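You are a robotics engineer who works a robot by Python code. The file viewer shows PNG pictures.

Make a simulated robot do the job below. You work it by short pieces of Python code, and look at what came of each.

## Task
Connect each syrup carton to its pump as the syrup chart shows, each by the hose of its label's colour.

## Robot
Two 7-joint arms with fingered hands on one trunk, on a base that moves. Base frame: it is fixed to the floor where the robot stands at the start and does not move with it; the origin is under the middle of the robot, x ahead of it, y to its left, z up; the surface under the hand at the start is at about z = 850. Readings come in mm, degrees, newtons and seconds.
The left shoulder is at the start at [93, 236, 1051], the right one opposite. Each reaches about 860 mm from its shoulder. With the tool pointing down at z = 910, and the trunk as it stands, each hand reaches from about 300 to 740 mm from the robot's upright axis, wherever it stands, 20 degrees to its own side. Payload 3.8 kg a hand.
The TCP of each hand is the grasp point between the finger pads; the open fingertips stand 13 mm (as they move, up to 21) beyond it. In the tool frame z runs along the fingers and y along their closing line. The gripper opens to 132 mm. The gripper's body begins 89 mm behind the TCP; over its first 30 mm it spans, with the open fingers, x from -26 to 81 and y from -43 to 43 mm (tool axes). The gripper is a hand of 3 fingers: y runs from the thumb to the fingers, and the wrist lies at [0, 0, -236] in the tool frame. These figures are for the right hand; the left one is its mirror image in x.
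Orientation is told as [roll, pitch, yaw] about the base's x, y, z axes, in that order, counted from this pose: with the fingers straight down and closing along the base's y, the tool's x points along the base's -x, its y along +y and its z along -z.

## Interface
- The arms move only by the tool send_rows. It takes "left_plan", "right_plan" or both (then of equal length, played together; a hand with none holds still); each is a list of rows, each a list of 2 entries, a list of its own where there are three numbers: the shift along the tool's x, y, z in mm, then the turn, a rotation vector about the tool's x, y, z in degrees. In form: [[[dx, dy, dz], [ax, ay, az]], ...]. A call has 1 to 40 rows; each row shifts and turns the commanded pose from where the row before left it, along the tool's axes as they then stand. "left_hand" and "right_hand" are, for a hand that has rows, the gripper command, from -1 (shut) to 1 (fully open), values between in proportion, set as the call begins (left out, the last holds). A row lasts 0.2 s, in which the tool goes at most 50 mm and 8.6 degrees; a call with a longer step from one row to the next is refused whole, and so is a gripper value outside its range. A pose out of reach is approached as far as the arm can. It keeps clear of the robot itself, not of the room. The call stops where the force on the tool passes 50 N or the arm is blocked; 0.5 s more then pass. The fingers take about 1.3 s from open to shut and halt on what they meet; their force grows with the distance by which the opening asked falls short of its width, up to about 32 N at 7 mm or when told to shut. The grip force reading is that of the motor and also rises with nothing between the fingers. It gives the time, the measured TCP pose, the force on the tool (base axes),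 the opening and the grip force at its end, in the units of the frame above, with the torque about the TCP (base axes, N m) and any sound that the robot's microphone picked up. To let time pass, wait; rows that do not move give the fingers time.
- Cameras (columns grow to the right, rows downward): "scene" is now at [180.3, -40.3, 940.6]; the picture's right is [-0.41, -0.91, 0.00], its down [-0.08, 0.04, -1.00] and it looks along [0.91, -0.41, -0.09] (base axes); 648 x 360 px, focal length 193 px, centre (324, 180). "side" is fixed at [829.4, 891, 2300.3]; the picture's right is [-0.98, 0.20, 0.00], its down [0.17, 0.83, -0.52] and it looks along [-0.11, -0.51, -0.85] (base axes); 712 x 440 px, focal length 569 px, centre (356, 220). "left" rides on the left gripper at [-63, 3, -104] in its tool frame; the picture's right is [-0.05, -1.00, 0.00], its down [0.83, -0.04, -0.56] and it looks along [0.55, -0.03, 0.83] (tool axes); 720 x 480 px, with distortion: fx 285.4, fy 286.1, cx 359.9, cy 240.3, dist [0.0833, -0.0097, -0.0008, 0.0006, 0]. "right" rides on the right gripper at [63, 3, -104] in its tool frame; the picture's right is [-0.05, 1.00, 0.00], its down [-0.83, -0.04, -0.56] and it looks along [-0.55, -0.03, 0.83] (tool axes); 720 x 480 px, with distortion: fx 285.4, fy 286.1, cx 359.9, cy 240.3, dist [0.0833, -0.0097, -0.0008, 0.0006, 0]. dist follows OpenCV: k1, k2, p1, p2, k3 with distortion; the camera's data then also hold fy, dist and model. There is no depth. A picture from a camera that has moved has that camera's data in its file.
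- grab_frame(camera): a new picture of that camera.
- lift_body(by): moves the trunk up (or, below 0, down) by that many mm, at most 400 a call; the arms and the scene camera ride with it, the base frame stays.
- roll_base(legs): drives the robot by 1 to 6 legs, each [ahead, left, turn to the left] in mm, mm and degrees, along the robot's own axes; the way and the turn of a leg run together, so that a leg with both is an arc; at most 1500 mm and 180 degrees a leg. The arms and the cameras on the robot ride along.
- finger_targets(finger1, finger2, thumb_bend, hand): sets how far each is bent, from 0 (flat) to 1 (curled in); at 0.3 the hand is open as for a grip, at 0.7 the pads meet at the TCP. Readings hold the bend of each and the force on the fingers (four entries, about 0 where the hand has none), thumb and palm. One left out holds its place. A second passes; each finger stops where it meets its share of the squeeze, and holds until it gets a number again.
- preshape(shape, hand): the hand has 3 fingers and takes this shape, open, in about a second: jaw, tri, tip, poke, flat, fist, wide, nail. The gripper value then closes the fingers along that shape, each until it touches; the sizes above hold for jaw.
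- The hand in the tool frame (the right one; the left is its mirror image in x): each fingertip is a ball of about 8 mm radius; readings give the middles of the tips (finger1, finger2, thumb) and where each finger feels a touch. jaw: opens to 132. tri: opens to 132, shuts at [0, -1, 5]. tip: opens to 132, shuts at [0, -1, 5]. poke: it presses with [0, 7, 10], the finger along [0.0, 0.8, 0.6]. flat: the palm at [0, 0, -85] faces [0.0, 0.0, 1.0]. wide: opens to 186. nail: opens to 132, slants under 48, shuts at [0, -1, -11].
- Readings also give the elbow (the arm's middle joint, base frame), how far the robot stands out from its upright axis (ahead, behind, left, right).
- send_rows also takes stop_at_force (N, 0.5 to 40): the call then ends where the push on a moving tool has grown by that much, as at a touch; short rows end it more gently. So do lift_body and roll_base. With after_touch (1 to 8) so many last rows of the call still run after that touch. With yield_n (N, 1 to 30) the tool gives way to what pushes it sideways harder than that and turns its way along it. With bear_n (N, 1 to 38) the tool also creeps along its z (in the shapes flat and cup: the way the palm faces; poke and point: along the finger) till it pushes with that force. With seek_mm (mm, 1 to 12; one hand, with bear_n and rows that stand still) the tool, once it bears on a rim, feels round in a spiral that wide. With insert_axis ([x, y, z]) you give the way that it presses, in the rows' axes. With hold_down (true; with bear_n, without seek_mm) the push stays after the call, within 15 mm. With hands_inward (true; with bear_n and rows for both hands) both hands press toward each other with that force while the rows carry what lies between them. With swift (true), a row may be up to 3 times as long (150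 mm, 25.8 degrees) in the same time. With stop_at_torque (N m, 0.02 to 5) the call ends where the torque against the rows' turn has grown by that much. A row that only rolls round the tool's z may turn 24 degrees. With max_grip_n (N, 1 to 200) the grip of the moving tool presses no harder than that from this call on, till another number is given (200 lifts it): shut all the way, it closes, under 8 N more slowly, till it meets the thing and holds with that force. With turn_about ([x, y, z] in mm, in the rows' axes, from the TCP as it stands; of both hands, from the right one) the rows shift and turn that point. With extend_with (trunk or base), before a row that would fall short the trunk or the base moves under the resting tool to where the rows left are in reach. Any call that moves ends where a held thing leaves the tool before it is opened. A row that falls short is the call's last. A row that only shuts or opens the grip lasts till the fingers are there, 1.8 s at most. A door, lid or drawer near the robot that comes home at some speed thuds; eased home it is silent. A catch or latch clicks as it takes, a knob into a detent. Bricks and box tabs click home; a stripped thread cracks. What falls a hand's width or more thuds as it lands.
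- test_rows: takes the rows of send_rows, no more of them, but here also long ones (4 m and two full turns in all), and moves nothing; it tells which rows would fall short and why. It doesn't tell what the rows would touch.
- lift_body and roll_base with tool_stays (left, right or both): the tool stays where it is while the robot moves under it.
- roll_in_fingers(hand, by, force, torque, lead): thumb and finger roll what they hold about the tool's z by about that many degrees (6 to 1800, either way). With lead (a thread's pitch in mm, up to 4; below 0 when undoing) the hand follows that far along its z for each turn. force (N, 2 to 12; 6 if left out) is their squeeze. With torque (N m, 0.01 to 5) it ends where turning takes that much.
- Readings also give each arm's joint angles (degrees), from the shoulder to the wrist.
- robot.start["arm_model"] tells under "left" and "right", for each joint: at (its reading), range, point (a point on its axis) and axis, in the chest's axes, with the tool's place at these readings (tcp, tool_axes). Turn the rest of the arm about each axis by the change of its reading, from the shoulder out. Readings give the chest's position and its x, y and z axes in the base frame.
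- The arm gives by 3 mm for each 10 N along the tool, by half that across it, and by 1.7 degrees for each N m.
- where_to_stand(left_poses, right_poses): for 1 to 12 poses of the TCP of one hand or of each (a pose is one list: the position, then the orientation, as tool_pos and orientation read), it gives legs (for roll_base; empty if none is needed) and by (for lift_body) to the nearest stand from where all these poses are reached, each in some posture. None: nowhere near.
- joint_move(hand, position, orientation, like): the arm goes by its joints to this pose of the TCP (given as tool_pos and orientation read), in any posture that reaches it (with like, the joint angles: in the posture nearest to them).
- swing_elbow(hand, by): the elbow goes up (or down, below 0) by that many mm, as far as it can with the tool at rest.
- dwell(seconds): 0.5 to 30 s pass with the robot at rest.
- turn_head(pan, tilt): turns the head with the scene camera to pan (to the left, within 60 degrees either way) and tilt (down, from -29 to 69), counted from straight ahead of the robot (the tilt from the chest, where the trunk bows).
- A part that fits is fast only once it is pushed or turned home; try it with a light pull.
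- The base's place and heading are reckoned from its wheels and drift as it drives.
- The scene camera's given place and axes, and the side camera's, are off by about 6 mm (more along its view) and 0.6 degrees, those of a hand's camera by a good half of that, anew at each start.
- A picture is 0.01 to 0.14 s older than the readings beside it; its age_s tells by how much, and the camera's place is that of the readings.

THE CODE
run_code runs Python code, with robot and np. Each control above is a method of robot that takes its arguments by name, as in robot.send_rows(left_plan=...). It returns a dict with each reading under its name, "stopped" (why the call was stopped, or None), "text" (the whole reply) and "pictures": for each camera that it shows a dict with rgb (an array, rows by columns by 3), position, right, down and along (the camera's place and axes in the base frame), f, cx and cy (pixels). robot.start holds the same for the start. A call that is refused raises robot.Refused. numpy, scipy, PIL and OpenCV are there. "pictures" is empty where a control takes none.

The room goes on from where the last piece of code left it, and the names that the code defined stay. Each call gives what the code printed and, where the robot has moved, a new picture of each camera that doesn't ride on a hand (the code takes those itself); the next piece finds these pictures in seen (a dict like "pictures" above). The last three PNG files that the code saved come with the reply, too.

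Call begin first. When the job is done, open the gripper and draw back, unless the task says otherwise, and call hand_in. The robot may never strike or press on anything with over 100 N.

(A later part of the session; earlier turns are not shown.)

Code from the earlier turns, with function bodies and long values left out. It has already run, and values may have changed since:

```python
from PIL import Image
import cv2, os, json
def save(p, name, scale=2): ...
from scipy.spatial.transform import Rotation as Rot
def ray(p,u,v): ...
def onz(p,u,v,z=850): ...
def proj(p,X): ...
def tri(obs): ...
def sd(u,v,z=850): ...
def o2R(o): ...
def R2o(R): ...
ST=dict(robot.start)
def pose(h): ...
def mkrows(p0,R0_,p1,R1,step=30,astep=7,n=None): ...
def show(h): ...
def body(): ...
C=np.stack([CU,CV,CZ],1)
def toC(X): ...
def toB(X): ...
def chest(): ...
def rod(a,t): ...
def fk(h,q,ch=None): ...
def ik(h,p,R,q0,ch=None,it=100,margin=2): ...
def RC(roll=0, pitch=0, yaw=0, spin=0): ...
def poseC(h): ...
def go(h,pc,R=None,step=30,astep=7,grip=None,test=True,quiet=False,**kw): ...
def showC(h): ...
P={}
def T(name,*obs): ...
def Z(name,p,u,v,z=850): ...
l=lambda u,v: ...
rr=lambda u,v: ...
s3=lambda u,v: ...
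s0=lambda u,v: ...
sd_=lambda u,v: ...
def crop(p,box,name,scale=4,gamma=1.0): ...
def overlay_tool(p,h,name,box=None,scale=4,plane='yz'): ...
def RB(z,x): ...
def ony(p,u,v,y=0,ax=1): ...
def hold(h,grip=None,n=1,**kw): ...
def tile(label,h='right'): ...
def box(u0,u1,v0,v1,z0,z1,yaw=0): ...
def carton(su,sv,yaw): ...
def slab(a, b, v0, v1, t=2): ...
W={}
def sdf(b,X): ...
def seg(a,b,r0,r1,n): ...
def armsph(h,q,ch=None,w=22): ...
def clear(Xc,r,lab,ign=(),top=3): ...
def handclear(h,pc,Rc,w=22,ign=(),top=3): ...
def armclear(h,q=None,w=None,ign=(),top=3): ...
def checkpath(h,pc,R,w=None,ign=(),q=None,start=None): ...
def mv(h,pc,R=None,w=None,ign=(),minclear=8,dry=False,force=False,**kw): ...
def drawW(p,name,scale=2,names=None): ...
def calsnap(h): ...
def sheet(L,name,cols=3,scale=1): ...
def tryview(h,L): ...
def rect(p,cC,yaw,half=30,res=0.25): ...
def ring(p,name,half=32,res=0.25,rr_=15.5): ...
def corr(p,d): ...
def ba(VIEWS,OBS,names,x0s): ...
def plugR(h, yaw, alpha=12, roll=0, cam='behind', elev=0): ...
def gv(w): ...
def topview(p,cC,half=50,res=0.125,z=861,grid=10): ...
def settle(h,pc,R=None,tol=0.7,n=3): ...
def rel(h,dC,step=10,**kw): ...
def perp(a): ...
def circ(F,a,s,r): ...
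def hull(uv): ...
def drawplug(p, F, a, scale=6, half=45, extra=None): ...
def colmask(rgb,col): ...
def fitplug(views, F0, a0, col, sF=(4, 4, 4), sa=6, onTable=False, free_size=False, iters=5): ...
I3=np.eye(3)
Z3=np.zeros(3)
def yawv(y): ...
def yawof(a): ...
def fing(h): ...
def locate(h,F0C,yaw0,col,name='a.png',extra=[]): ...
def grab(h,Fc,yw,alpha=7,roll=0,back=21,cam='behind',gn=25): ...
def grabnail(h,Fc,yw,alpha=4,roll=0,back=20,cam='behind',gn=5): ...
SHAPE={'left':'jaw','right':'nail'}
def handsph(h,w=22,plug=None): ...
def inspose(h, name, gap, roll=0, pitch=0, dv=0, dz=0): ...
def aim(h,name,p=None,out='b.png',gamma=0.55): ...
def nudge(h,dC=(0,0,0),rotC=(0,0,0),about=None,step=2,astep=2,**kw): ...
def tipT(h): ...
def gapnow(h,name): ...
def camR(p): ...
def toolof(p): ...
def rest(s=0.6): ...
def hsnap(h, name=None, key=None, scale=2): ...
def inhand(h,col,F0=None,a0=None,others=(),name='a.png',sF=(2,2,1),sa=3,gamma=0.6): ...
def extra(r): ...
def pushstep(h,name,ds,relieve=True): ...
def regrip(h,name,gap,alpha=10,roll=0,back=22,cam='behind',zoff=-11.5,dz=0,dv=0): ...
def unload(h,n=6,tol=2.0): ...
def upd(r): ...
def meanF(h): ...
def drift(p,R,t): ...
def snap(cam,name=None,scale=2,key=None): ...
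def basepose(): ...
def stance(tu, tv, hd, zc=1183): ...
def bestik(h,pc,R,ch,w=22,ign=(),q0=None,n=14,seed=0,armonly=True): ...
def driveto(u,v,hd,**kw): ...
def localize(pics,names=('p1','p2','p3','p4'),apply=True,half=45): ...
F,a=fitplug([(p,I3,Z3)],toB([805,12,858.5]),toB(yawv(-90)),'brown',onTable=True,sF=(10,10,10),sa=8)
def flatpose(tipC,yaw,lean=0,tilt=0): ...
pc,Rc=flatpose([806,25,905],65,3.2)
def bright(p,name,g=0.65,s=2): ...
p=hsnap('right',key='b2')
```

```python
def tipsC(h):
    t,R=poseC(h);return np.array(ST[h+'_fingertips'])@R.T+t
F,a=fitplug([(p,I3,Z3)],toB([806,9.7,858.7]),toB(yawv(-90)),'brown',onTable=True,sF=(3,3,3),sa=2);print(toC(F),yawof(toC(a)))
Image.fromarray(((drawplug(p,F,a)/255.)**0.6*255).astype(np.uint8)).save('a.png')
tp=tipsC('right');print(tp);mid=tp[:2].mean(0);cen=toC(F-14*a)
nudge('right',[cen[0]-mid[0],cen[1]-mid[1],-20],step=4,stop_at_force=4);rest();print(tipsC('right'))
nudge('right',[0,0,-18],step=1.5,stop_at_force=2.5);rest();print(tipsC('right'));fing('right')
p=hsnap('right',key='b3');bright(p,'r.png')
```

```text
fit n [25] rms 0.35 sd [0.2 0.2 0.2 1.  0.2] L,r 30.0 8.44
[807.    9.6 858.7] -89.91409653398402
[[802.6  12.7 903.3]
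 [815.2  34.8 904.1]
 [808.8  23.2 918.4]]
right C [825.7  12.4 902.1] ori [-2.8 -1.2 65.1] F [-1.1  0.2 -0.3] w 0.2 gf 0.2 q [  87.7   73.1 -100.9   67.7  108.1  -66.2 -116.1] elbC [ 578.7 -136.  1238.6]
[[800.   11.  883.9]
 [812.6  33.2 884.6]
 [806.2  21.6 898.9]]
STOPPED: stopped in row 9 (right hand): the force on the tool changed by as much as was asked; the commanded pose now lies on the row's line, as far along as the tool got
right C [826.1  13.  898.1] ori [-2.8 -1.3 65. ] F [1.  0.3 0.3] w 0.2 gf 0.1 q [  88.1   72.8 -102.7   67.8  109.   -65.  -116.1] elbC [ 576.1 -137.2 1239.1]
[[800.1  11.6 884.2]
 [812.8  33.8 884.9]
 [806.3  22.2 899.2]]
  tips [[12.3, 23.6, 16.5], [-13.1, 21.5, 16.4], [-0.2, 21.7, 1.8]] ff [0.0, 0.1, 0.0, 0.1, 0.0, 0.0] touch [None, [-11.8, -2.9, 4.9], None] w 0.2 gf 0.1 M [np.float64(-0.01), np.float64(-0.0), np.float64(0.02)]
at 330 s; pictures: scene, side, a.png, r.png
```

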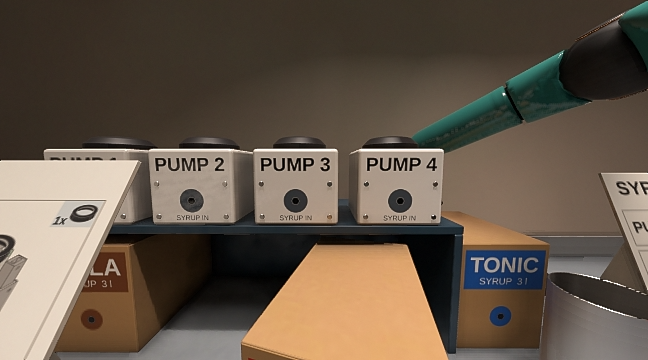

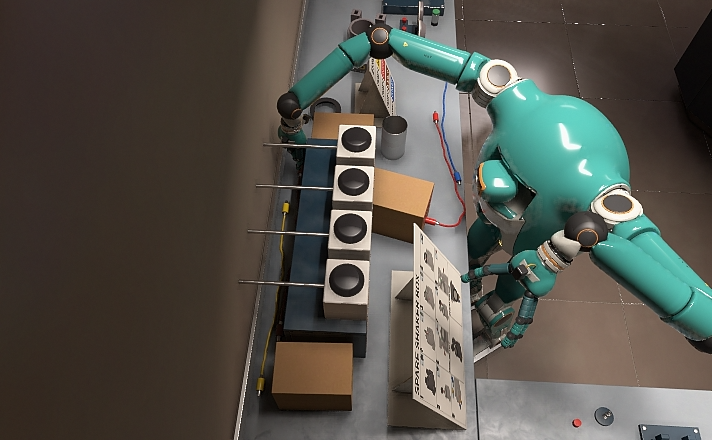

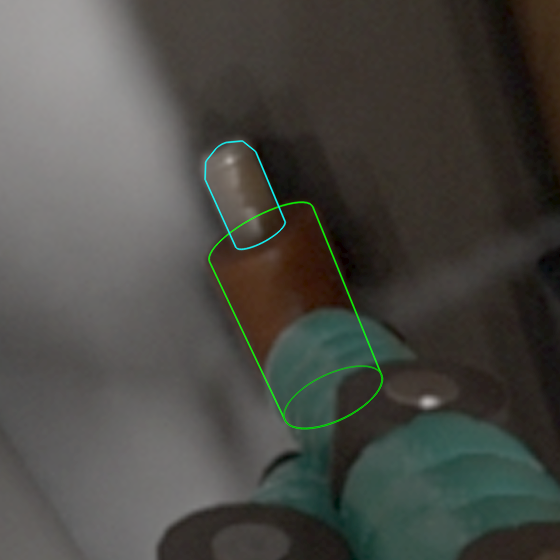

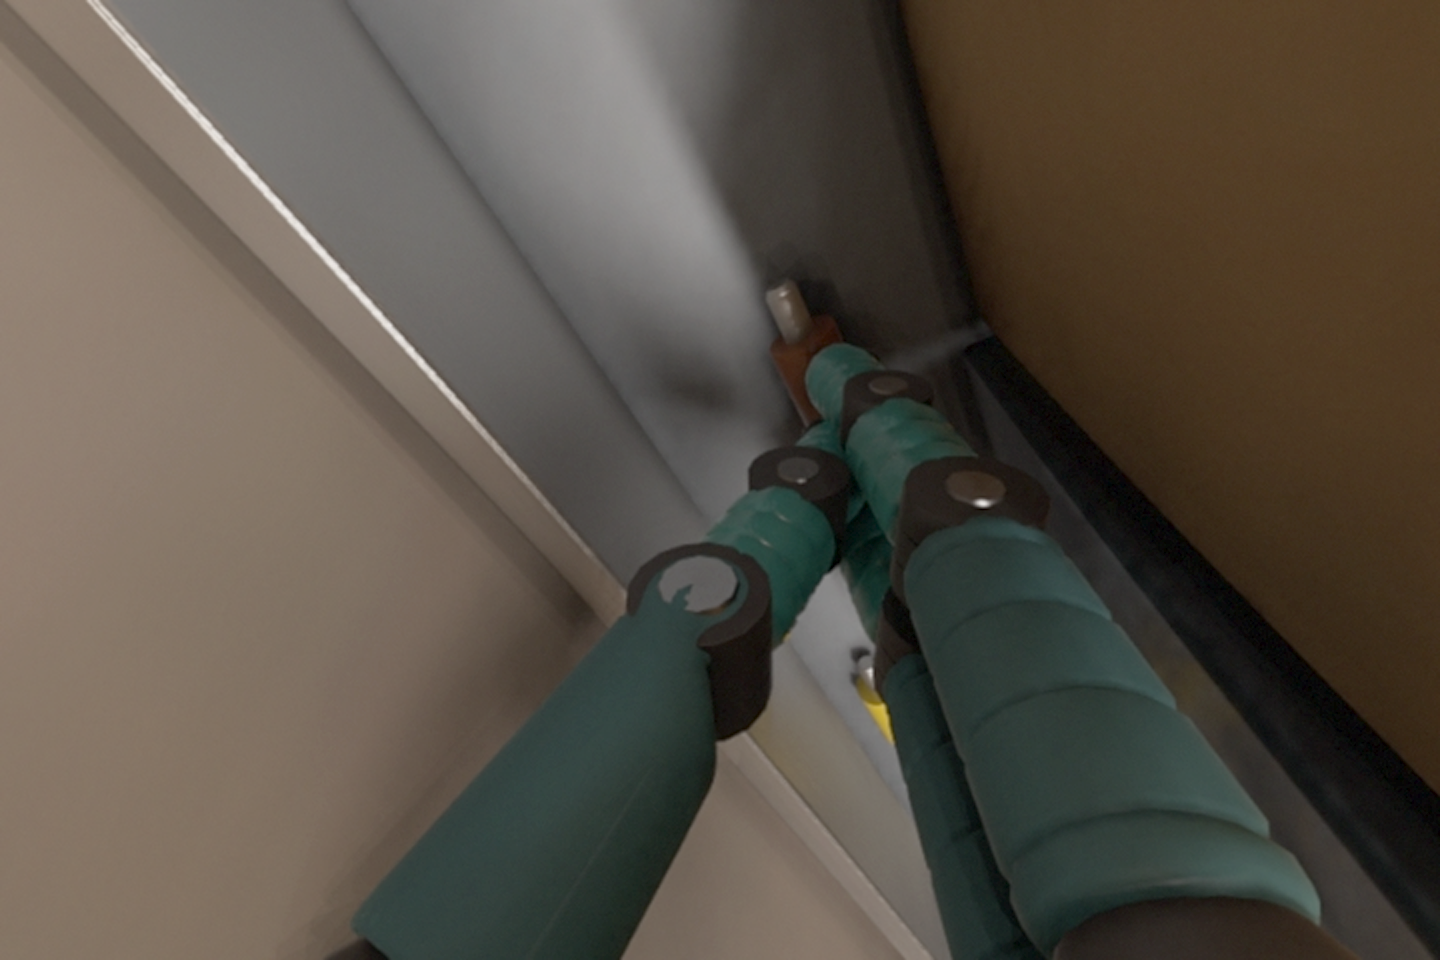

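```python
nudge('right',[0.5,2.5,-7],step=2,quiet=True)
for i in range(7):
    f=meanF('right');tp=tipsC('right');print(tp[:2].mean(0),f,ST['right_finger forces'])
    if max(ST['right_finger forces'][:2])>0.6 or abs(f[2])>2:break
    nudge('right',[0,0,-1.2],quiet=True)
fing('right')
```

```text
[805.3  25.7 874.2] [0.2 0.  0.5] [0.0, 0.1, 0.0, 0.0, 0.1, 0.1]
[805.1  25.9 874.1] [ 0.1 -0.3  2. ] [0.1, 0.0, 0.0, 0.0, 0.0, 0.0]
[805.2  25.9 874. ] [-0.3 -0.2  2.4] [0.1, 0.0, 0.0, 0.1, 0.0, 0.0]
  tips [[12.3, 23.6, 16.5], [-13.1, 21.5, 16.4], [-0.2, 21.7, 1.8]] ff [0.1, 0.0, 0.0, 0.1, 0.0, 0.0] touch [None, [-11.8, -2.9, 4.9], None] w 0.2 gf 0.1 M [np.float64(0.05), np.float64(0.02), np.float64(0.0)]
at 334 s; pictures: scene, side
```

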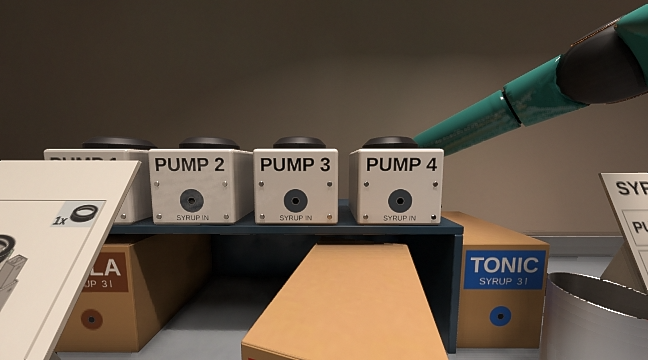

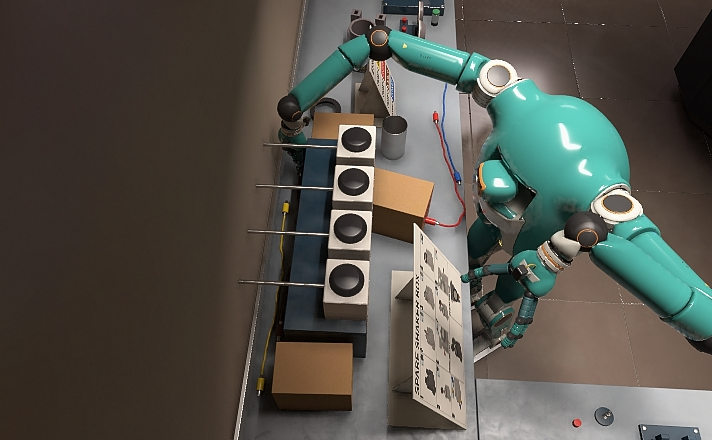

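```python
hsnap('right',key='d0')
nudge('right',[0,-40,-0.5],step=4,stop_at_force=8);print(meanF('right'),tipsC('right')[:2].mean(0))
hsnap('right',key='d1')
def sheetb(keys,name,g=0.65,scale=1.2,cols=2):
    sheet([{'rgb':((P[k]['rgb']/255.)**g*255).astype(np.uint8)} for k in keys],name,cols,scale)
sheetb(['d0','d1'],'a.png')
```

```text
right C [825.8 -23.9 891.2] ori [-2.8 -1.4 65. ] F [ 0.7 -0.7 -0.6] w 0.2 gf 0.1 q [  85.3   76.5 -101.3   68.2  109.   -64.2 -119.9] elbC [ 570.3 -156.6 1237.6]
[ 0.1 -0.2 -0.2] [806.5 -13.7 873.9]
at 337 s; pictures: scene, side, a.png
```

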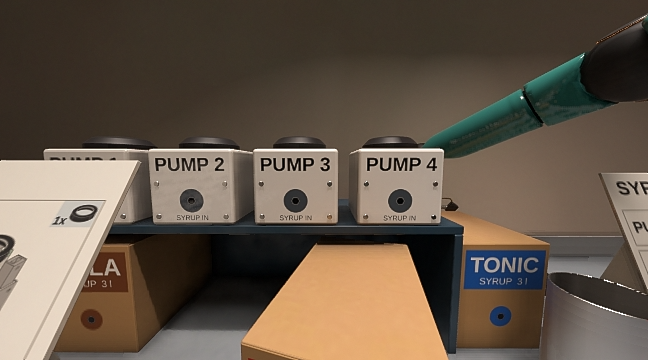

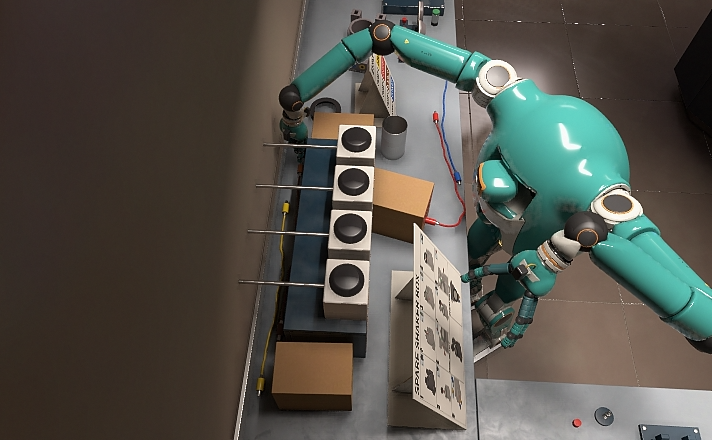

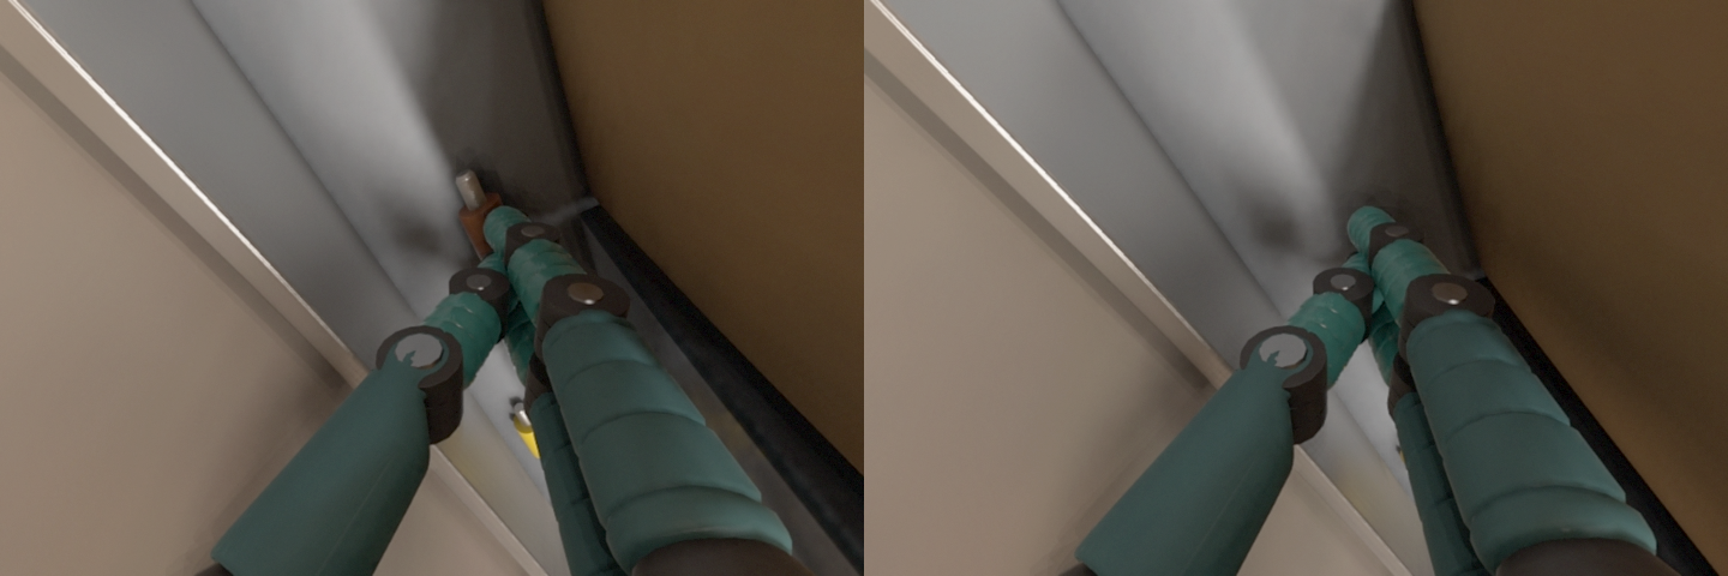

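```python
nudge('right',[0,15,50],step=6,stop_at_force=5);rest()
p=hsnap('right',key='b2');bright(p,'r.png')
F,a=fitplug([(p,I3,Z3)],toB([806,5,858.7]),toB(yawv(-90)),'brown',onTable=True,sF=(8,8,3),sa=6);print(toC(F),yawof(toC(a)))
Image.fromarray(((drawplug(p,F,a)/255.)**0.6*255).astype(np.uint8)).save('a.png')
```

```text
right C [826.7  -8.6 940.4] ori [-2.7 -1.4 65.2] F [-0.5  0.7 -0.4] w 0.2 gf 0.1 q [  91.7   77.7 -101.9   69.6  109.3  -69.5 -118.3] elbC [ 565.5 -155.6 1257.1]
fit n [21] rms 0.97 sd [0.4 0.4 0.1 1.3 0.2] L,r 29.99 8.43
[808.5   8.9 858.7] -75.76448525168784
at 340 s; pictures: scene, side, r.png, a.png
```

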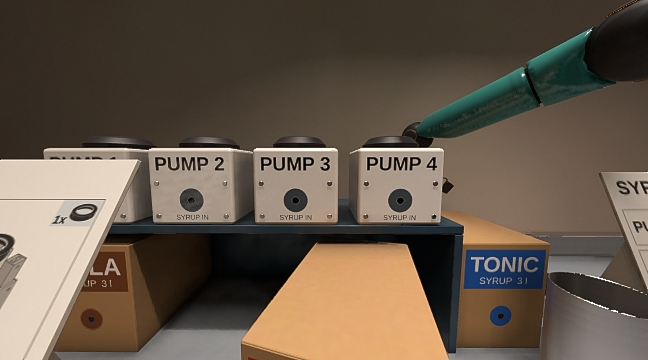

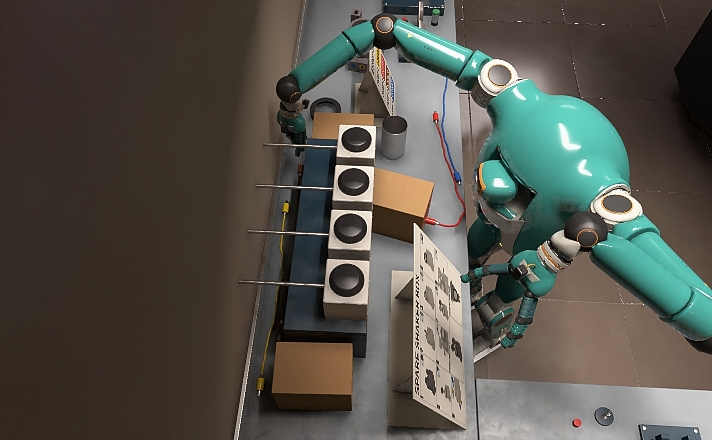

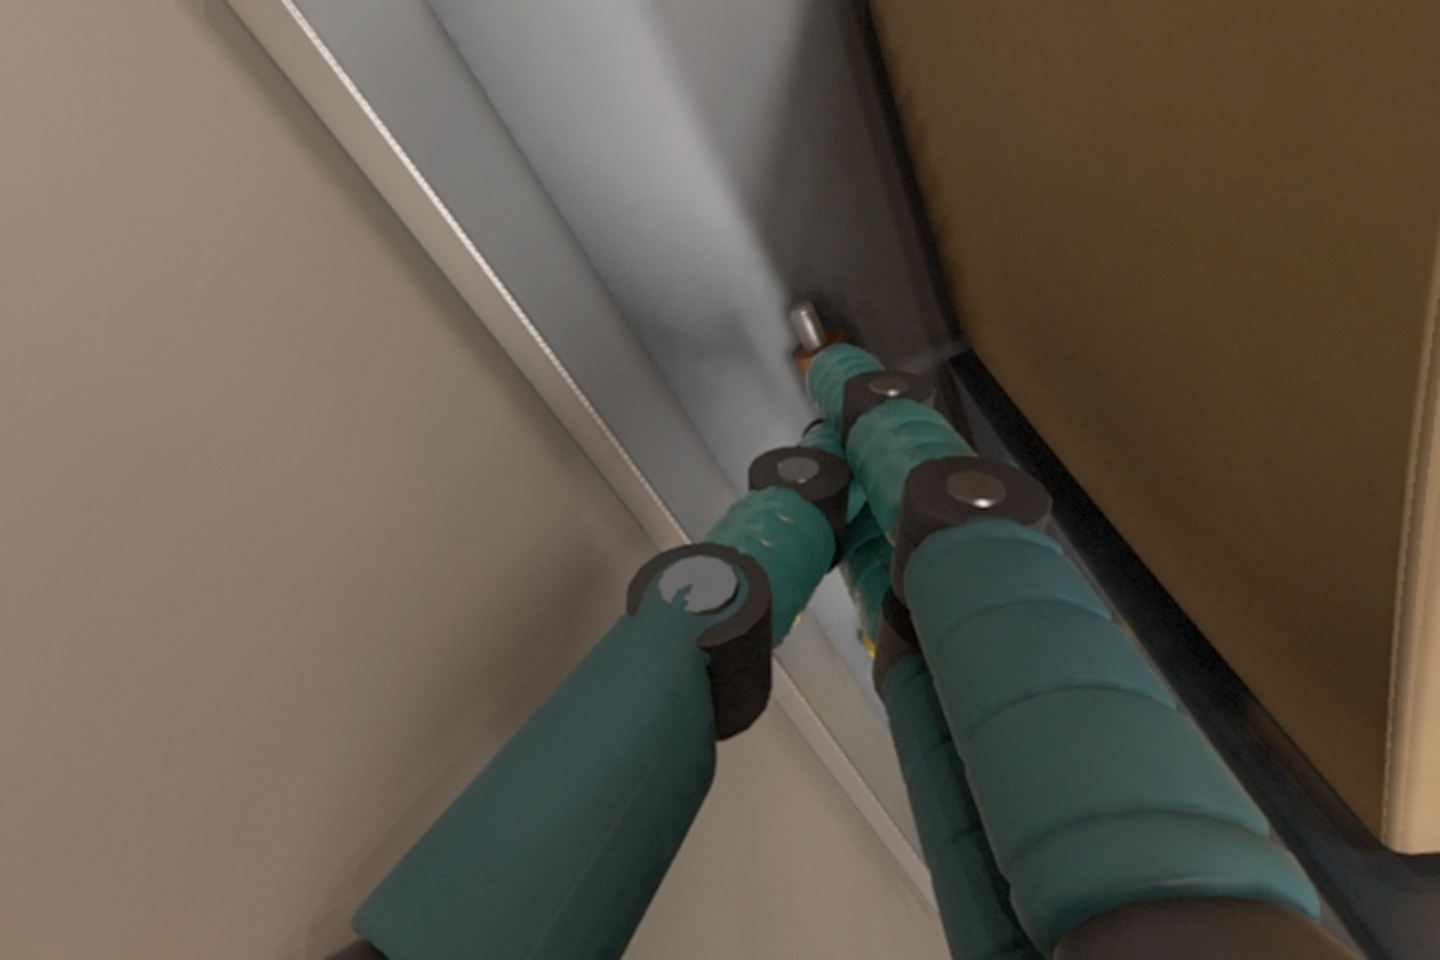

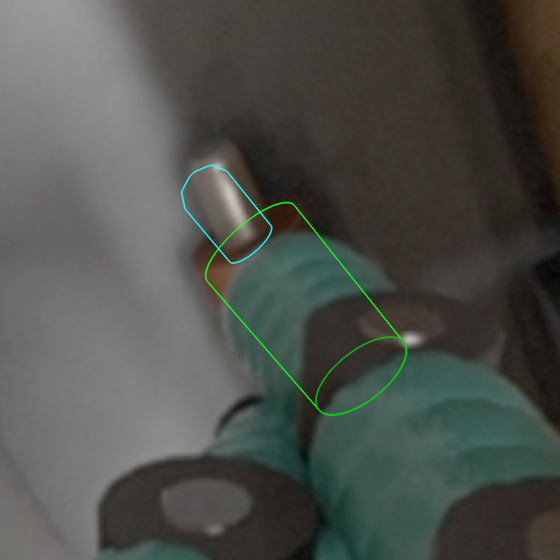

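```python
for u,v in[(740,368),(741,400),(745,440),(752,480)]: print(toC(onz(P['b1'],u/2,v/2,854)))
def flatpose(tipC,yaw,lean=0,tilt=0,ty=22.5):
    Rc=Rot.from_euler('y',-lean,degrees=True).as_matrix()@Rot.from_euler('x',tilt,degrees=True).as_matrix()@o2R([0,0,yaw])
    return np.array(tipC,float)-Rc@[0,ty,16.3],Rc
pc,Rc=flatpose([806.5,69,885],65,3.0,3);mv('right',pc,C@Rc,minclear=4,step=5,stop_at_force=5);rest();print(tipsC('right'),armclear('right',top=5))
hsnap('right',key='d0')
tp=tipsC('right');mid=tp[:2].mean(0)
nudge('right',[806.5-mid[0],69-mid[1],868-mid[2]],step=3,quiet=True)
for i in range(8):
    f=meanF('right');tp=tipsC('right');print(tp[:2].mean(0),f)
    if abs(f[2])>1.3 or tp[0,2]<860.5:break
    nudge('right',[0,0,-1.2],quiet=True)
hsnap('right',key='d1')
nudge('right',[0,-50,0.3],step=3,stop_at_force=8);print(meanF('right'),tipsC('right')[:2].mean(0))
hsnap('right',key='d2');sheetb(['d0','d1','d2'],'a.png',scale=0.83,cols=3)
```

```text
[806.2  55.6 854. ]
[806.2  78.3 854. ]
[804.4 109.7 854. ]
[800.3 144.6 854. ]
  check [(7.6, 'wall', 'palm', np.float64(0.2)), (8.0, 'shelfB', 'palm', np.float64(0.8)), (8.0, 'shelftop', 'palm', np.float64(0.8))] 0.3 
right C [826.1  59.6 900.5] ori [-1.4 -4.  65. ] F [-0.2  0.3  0. ] w 0.2 gf 0.1 q [  88.    69.5  -99.4   66.9  109.5  -65.2 -113.6] elbC [ 584.8 -117.7 1232.9]
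[[800.5  59.2 882.6]
 [813.   81.3 884.5]
 [806.7  69.  898.2]] [(6.9, 'shelfB', 'palm'), (7.0, 'tonic', 'cam'), (7.4, 'shelftop', 'palm'), (9.5, 'wall', 'palm'), (10.7, 'shelfR', 'palm')]
[805.2  68.9 867.9] [ 0.1 -0.2 -0.2]
[806.2  68.6 868.1] [0.1 0.5 0. ]
[807.3  68.8 867. ] [ 0.3  0.  -0.3]
[806.1  68.9 866.8] [ 0.2 -0.1  0.1]
[806.8  66.2 864.3] [0.1 0.1 0.4]
[806.2  66.9 864.1] [0.1 0.3 0.4]
[804.3  65.6 862.1] [-0.6  0.3  0.5]
[808.5  66.7 861.7] [-0.6  0.4  1.4]
right C [826.1   7.4 877.8] ori [-1.3 -4.1 65. ] F [1.  0.7 2.2] w 0.2 gf 0.1 q [  83.7   73.6  -99.9   67.1  110.7  -61.8 -119.1] elbC [ 574.8 -145.1 1225.3]
[ 0.7 -0.3  2.2] [808.7  17.2 862.7]
at 359 s; pictures: scene, side, a.png
```

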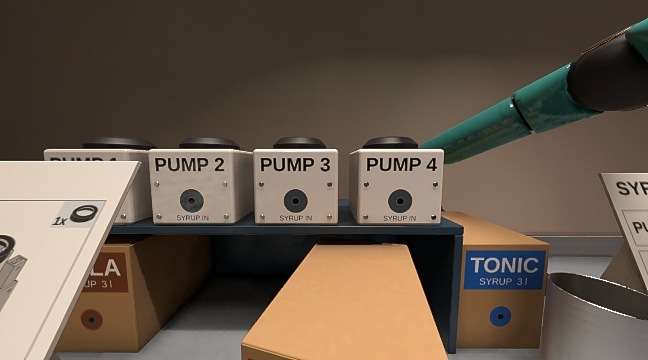

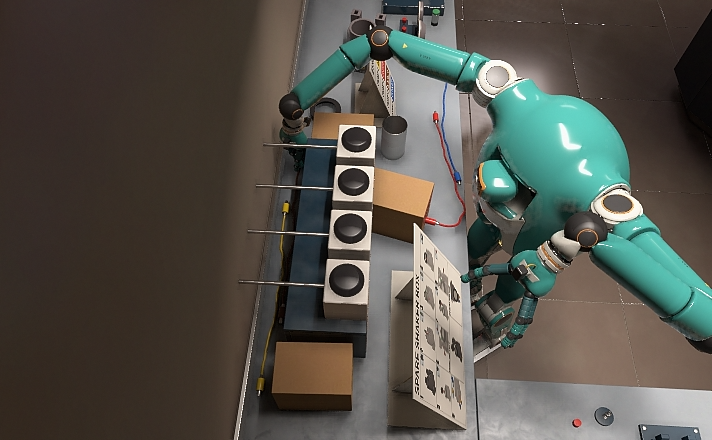

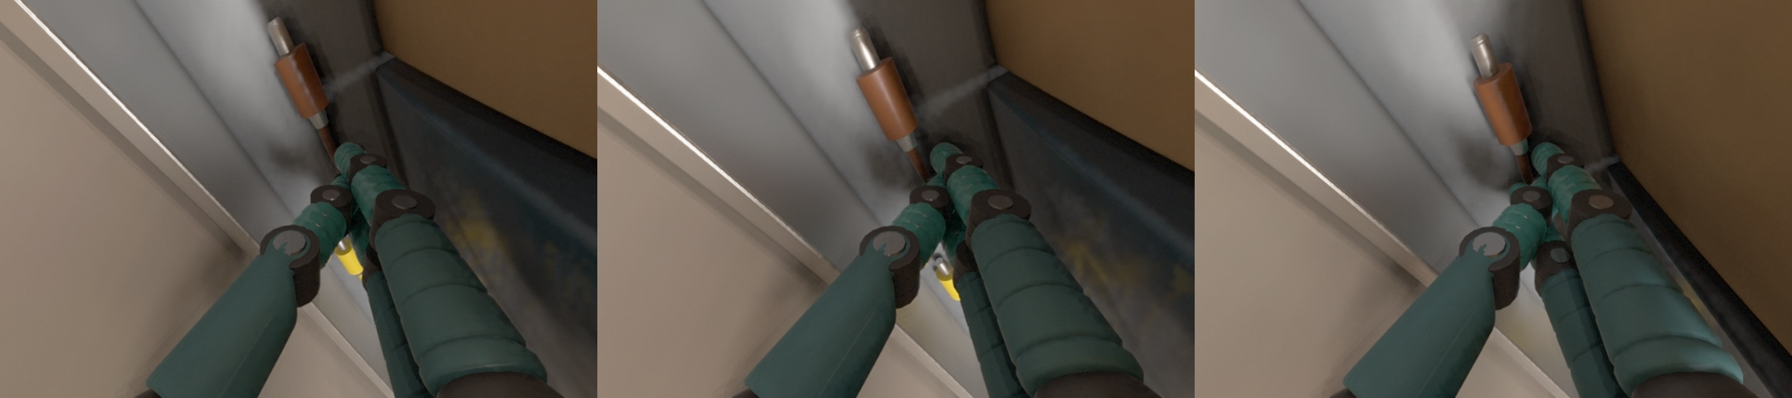

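```python
fing('right')
nudge('right',[-1,-55,0.2],step=3,stop_at_force=8);print(meanF('right'),tipsC('right')[:2].mean(0),armclear('right',ign=('counter',)))
hsnap('right',key='d0')
nudge('right',[-2,-50,0],step=3,stop_at_force=8);print(meanF('right'),tipsC('right')[:2].mean(0),armclear('right',ign=('counter',)))
hsnap('right',key='d1');sheetb(['d0','d1'],'a.png')
```

```text
tips [[11.8, 26.3, 15.6], [-11.7, 13.3, 15.1], [0.2, 25.0, 0.5]] ff [0.0, 0.0, 0.1, 0.1, 0.0, 0.1] touch [None, [-11.8, -2.9, 4.9], None] w 0.2 gf 0.1 M [np.float64(0.05), np.float64(0.01), np.float64(-0.05)]
right C [823.2 -48.6 879.5] ori [-1.4 -4.1 65. ] F [0.1 0.1 0.8] w 0.2 gf 0.0 q [  82.2   79.6 -100.7   68.3  112.6  -61.  -125. ] elbC [ 560.5 -173.8 1230.2]
[0.3 0.3 0.1] [807.4 -40.4 864.5] [(9.3, 'tonic', 'palm'), (10.4, 'wall', 'palm'), (32.5, 'splash', 'thumb')]
right C [820.1 -99.2 876. ] ori [-1.4 -4.1 65. ] F [0.9 0.4 6.7] w 0.2 gf 0.0 q [  78.2   83.9  -98.9   67.4  114.2  -60.6 -131.2] elbC [ 548.3 -203.3 1226.7]
[ 0.4 -0.3  6.1] [803.5 -90.1 860. ] [(7.0, 'tonic', 'palm'), (13.6, 'wall', 'palm'), (33.7, 'splash', 'thumb')]
at 371 s; pictures: scene, side, a.png
```

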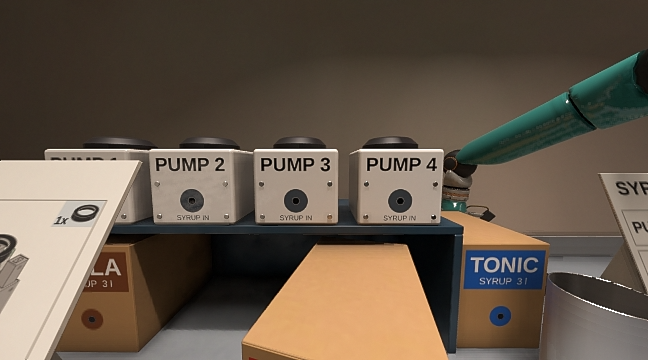

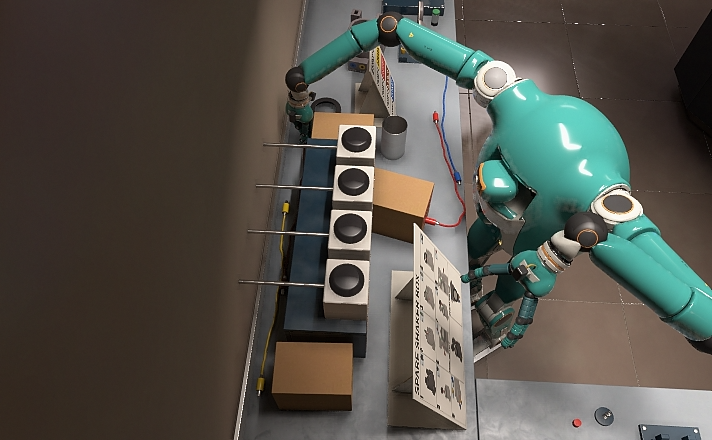

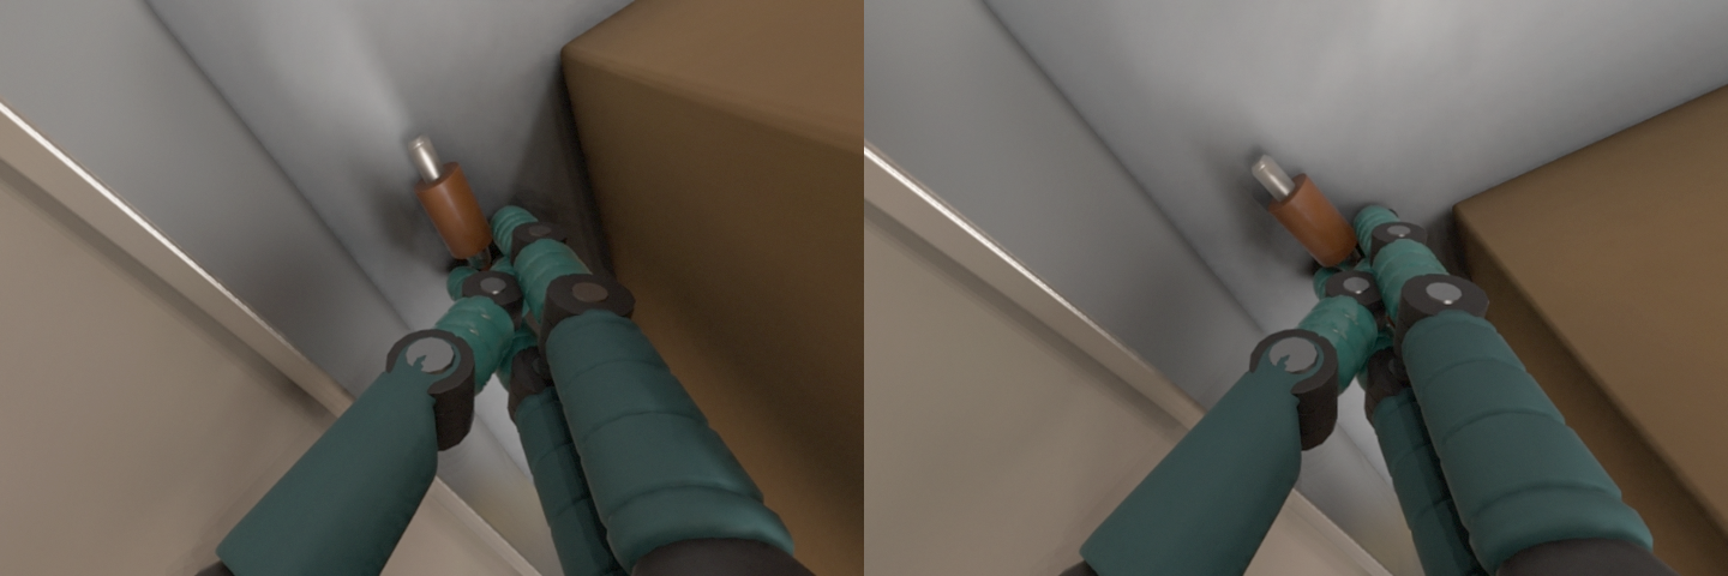

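```python
nudge('right',[0,0,1.8],quiet=True)
nudge('right',[-2,-25,0],step=3,stop_at_force=8);print(meanF('right'),tipsC('right')[:2].mean(0),armclear('right',ign=('counter',)))
nudge('right',[-14,-6,0],step=3,stop_at_force=8);print(meanF('right'),tipsC('right')[:2].mean(0),armclear('right',ign=('counter',)))
hsnap('right',key='d0')
nudge('right',[0,-5,50],step=6,stop_at_force=6);rest()
p=hsnap('right',key='d1');sheetb(['d0','d1'],'b.png')
```

```text
right C [ 818.5 -122.8  876.2] ori [-1.3 -4.  64.9] F [0.2 1.1 2.6] w 0.2 gf 0.0 q [  76.4   85.8  -98.    66.6  115.1  -60.7 -134.4] elbC [ 542.7 -210.2 1227.9]
[0.1 1.  2.7] [ 803.1 -115.9  860.1] [(15.6, 'wall', 'palm'), (17.7, 'tonic', 'palm'), (35.5, 'splash', 'thumb')]
right C [ 804.9 -128.6  875.4] ori [-1.4 -4.  65. ] F [0.8 0.  2.9] w 0.2 gf 0.1 q [  78.5   88.7 -101.5   71.4  115.2  -58.6 -133.2] elbC [ 531.9 -222.3 1237.9]
[ 1.2 -0.   3. ] [ 789.2 -119.9  860.1] [(13.7, 'tonic', 'finger'), (29.4, 'wall', 'palm'), (32.4, 'ring', 'finger')]
right C [ 802.7 -134.   924.7] ori [-1.4 -4.  65. ] F [ 1.2  0.4 -0.8] w 0.2 gf 0.1 q [  82.5   92.7  -98.9   73.5  113.2  -65.1 -132.4] elbC [ 522.4 -235.  1258.2]
at 379 s; pictures: scene, side, b.png
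```

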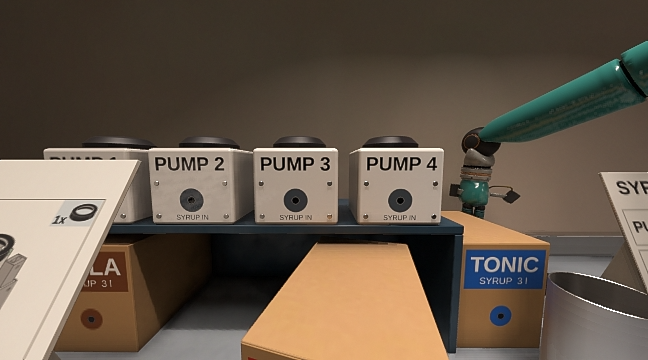

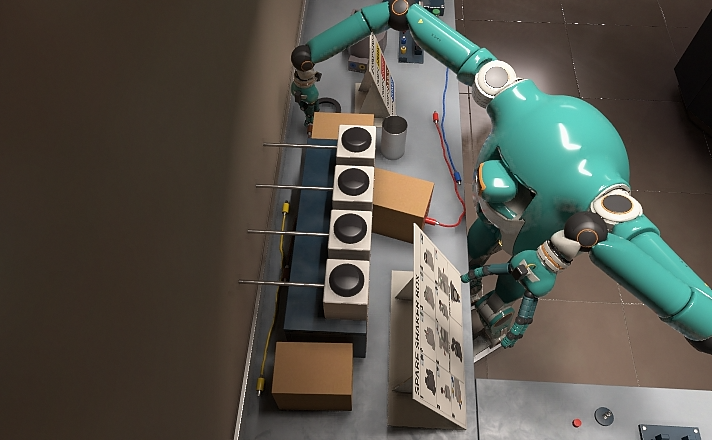

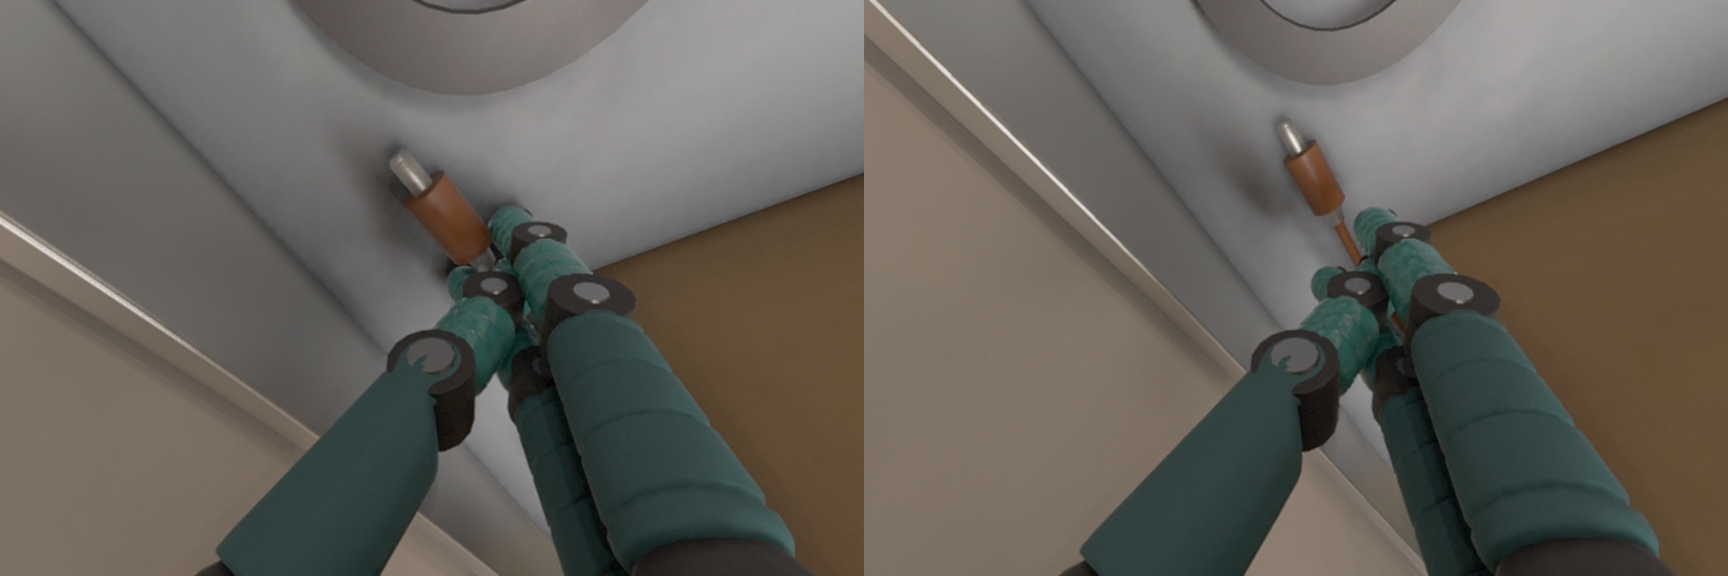

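```python
g0=toC(onz(p,(1305-864)/1.2,150/1.2,858.7));print(g0)
F,a=fitplug([(p,I3,Z3)],toB(g0),toB(yawv(-85)),'brown',onTable=True,sF=(8,8,3),sa=8);Fc,yw=toC(F),yawof(toC(a));print(Fc,yw)
print('ring foot',[toC(onz(p,(u-864)/1.2,v/1.2)) for u,v in[(1200,5),(1240,55),(1325,85),(1400,55),(1450,5)]])
Rg=plugR('right',yw,4,0);SHAPE['force']='nail'
pc=Fc-20*yawv(yw)+11.5*toC(Rg[:,2]);print(pc,handclear('right',pc,C.T@Rg,28,ign=('counter',),top=5));SHAPE.pop('force')
mv('right',[770,-140,1090],RC(0,0,60))
upd(robot.preshape(shape='nail',hand='right'));hold('right',gv(28),2)
mv('right',[760,-140,1085],RC(0,0,-20));mv('right',[775,-140,1070],Rg)
```

```text
[ 792.2 -155.8  858.7]
fit n [45] rms 0.23 sd [0.1 0.1 0.1 0.5 0.2] L,r 29.99 8.41
[ 795.  -157.   858.7] -87.17753309446849
ring foot [array([ 805.6, -217.4,  850. ]), array([ 800.6, -198.2,  850. ]), array([ 774. , -172.8,  850. ]), array([ 743.3, -167.5,  850. ]), array([ 723.2, -173. ,  850. ])]
[ 794.  -137.8  847.2] [(-1.7, 'splash', 'finger'), (8.3, 'wall', 'finger'), (11.7, 'tonic', 'cam'), (20.0, 'ring', 'thumb'), (81.8, 'shelfB', 'cam')]
  check [(14.5, 'tonic', 'finger', np.float64(0.27)), (34.1, 'wall', 'palm', np.float64(0.09)), (53.6, 'ring', 'finger', np.float64(0.09))] 0.0 
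right C [ 773.9 -137.4 1091.2] ori [-0.1  0.1 60. ] F [-0.6  0.8 -0.2] w 0.2 gf 0.1 q [ 100.7   98.8  -92.7   75.2  107.1  -93.4 -123.2] elbC [ 495.2 -245.4 1300.6]
  check [(36.1, 'wall', 'thumb', np.float64(0.05)), (86.6, 'tonic', 'finger', np.float64(1.0)), (116.5, 'schart', 'cam', np.float64(0.68))] 0.2 
right C [ 760.7 -140.5 1085.6] ori [ -0.1   0.2 -20.1] F [-0.1 -0.3 -0.4] w 28.8 gf 0.1 q [103.1 101.4 -96.   79.5 107.6 -92.1 -41.9] elbC [ 487.7 -256.8 1299.5]
  check [(27.0, 'wall', 'finger', np.float64(1.0)), (80.1, 'tonic', 'finger', np.float64(0.69)), (94.0, 'schart', 'thumb', np.float64(0.81))] 0.2 
right C [ 774.2 -139.6 1069.5] ori [  0.2  -4.1 -87.3] F [-1.1  0.1 -0.3] w 28.8 gf 0.1 q [ 99.8  98.1 -94.7  77.9 104.1 -91.3  26.4] elbC [ 499.9 -242.2 1297.9]
at 390 s; pictures: scene, side
```

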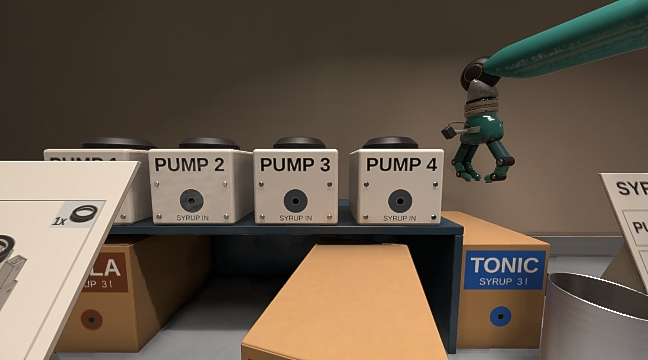

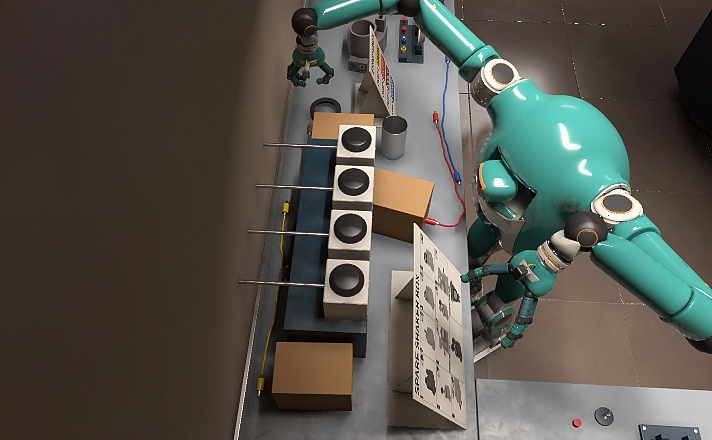

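```python
mv('right',[789,-138,1030],Rg,minclear=4)
mv('right',[788,-138,885],Rg,minclear=3,step=5,stop_at_force=4)
Fc,yw=locate('right',Fc,yw,'brown');print(armclear('right'))
```

```text
check [(13.1, 'wall', 'finger', np.float64(1.0)), (52.9, 'tonic', 'thumb', np.float64(1.0)), (103.0, 'schart', 'thumb', np.float64(0.5))] 0.0 
right C [ 789.2 -139.9 1030.1] ori [  0.2  -4.1 -87.2] F [ 0.5  0.2 -0.2] w 28.8 gf 0.1 q [  98.4   95.1 -100.7   75.   106.1  -84.4   24.5] elbC [ 510.7 -231.6 1293.2]
  check [(5.7, 'tonic', 'cam', np.float64(1.0)), (13.2, 'wall', 'finger', np.float64(0.11)), (17.7, 'splash', 'finger', np.float64(1.0))] 0.0 
right C [ 786.  -138.7  886. ] ori [ -0.1  -4.  -87.2] F [ 0.3 -0.  -0.8] w 28.8 gf 0.1 q [  83.2   88.8 -105.3   75.2  108.5  -64.3   25.5] elbC [ 535.2 -218.  1251.2]
fit n [46] rms 0.26 sd [0.1 0.2 0.1 0.4 0.2] L,r 30.01 8.4
plug front [ 794.9 -157.5  858.7] yaw -87.8
[(4.2, 'tonic', 'cam'), (15.6, 'wall', 'finger'), (19.4, 'splash', 'finger')]
at 399 s; pictures: scene, side, a.png
```

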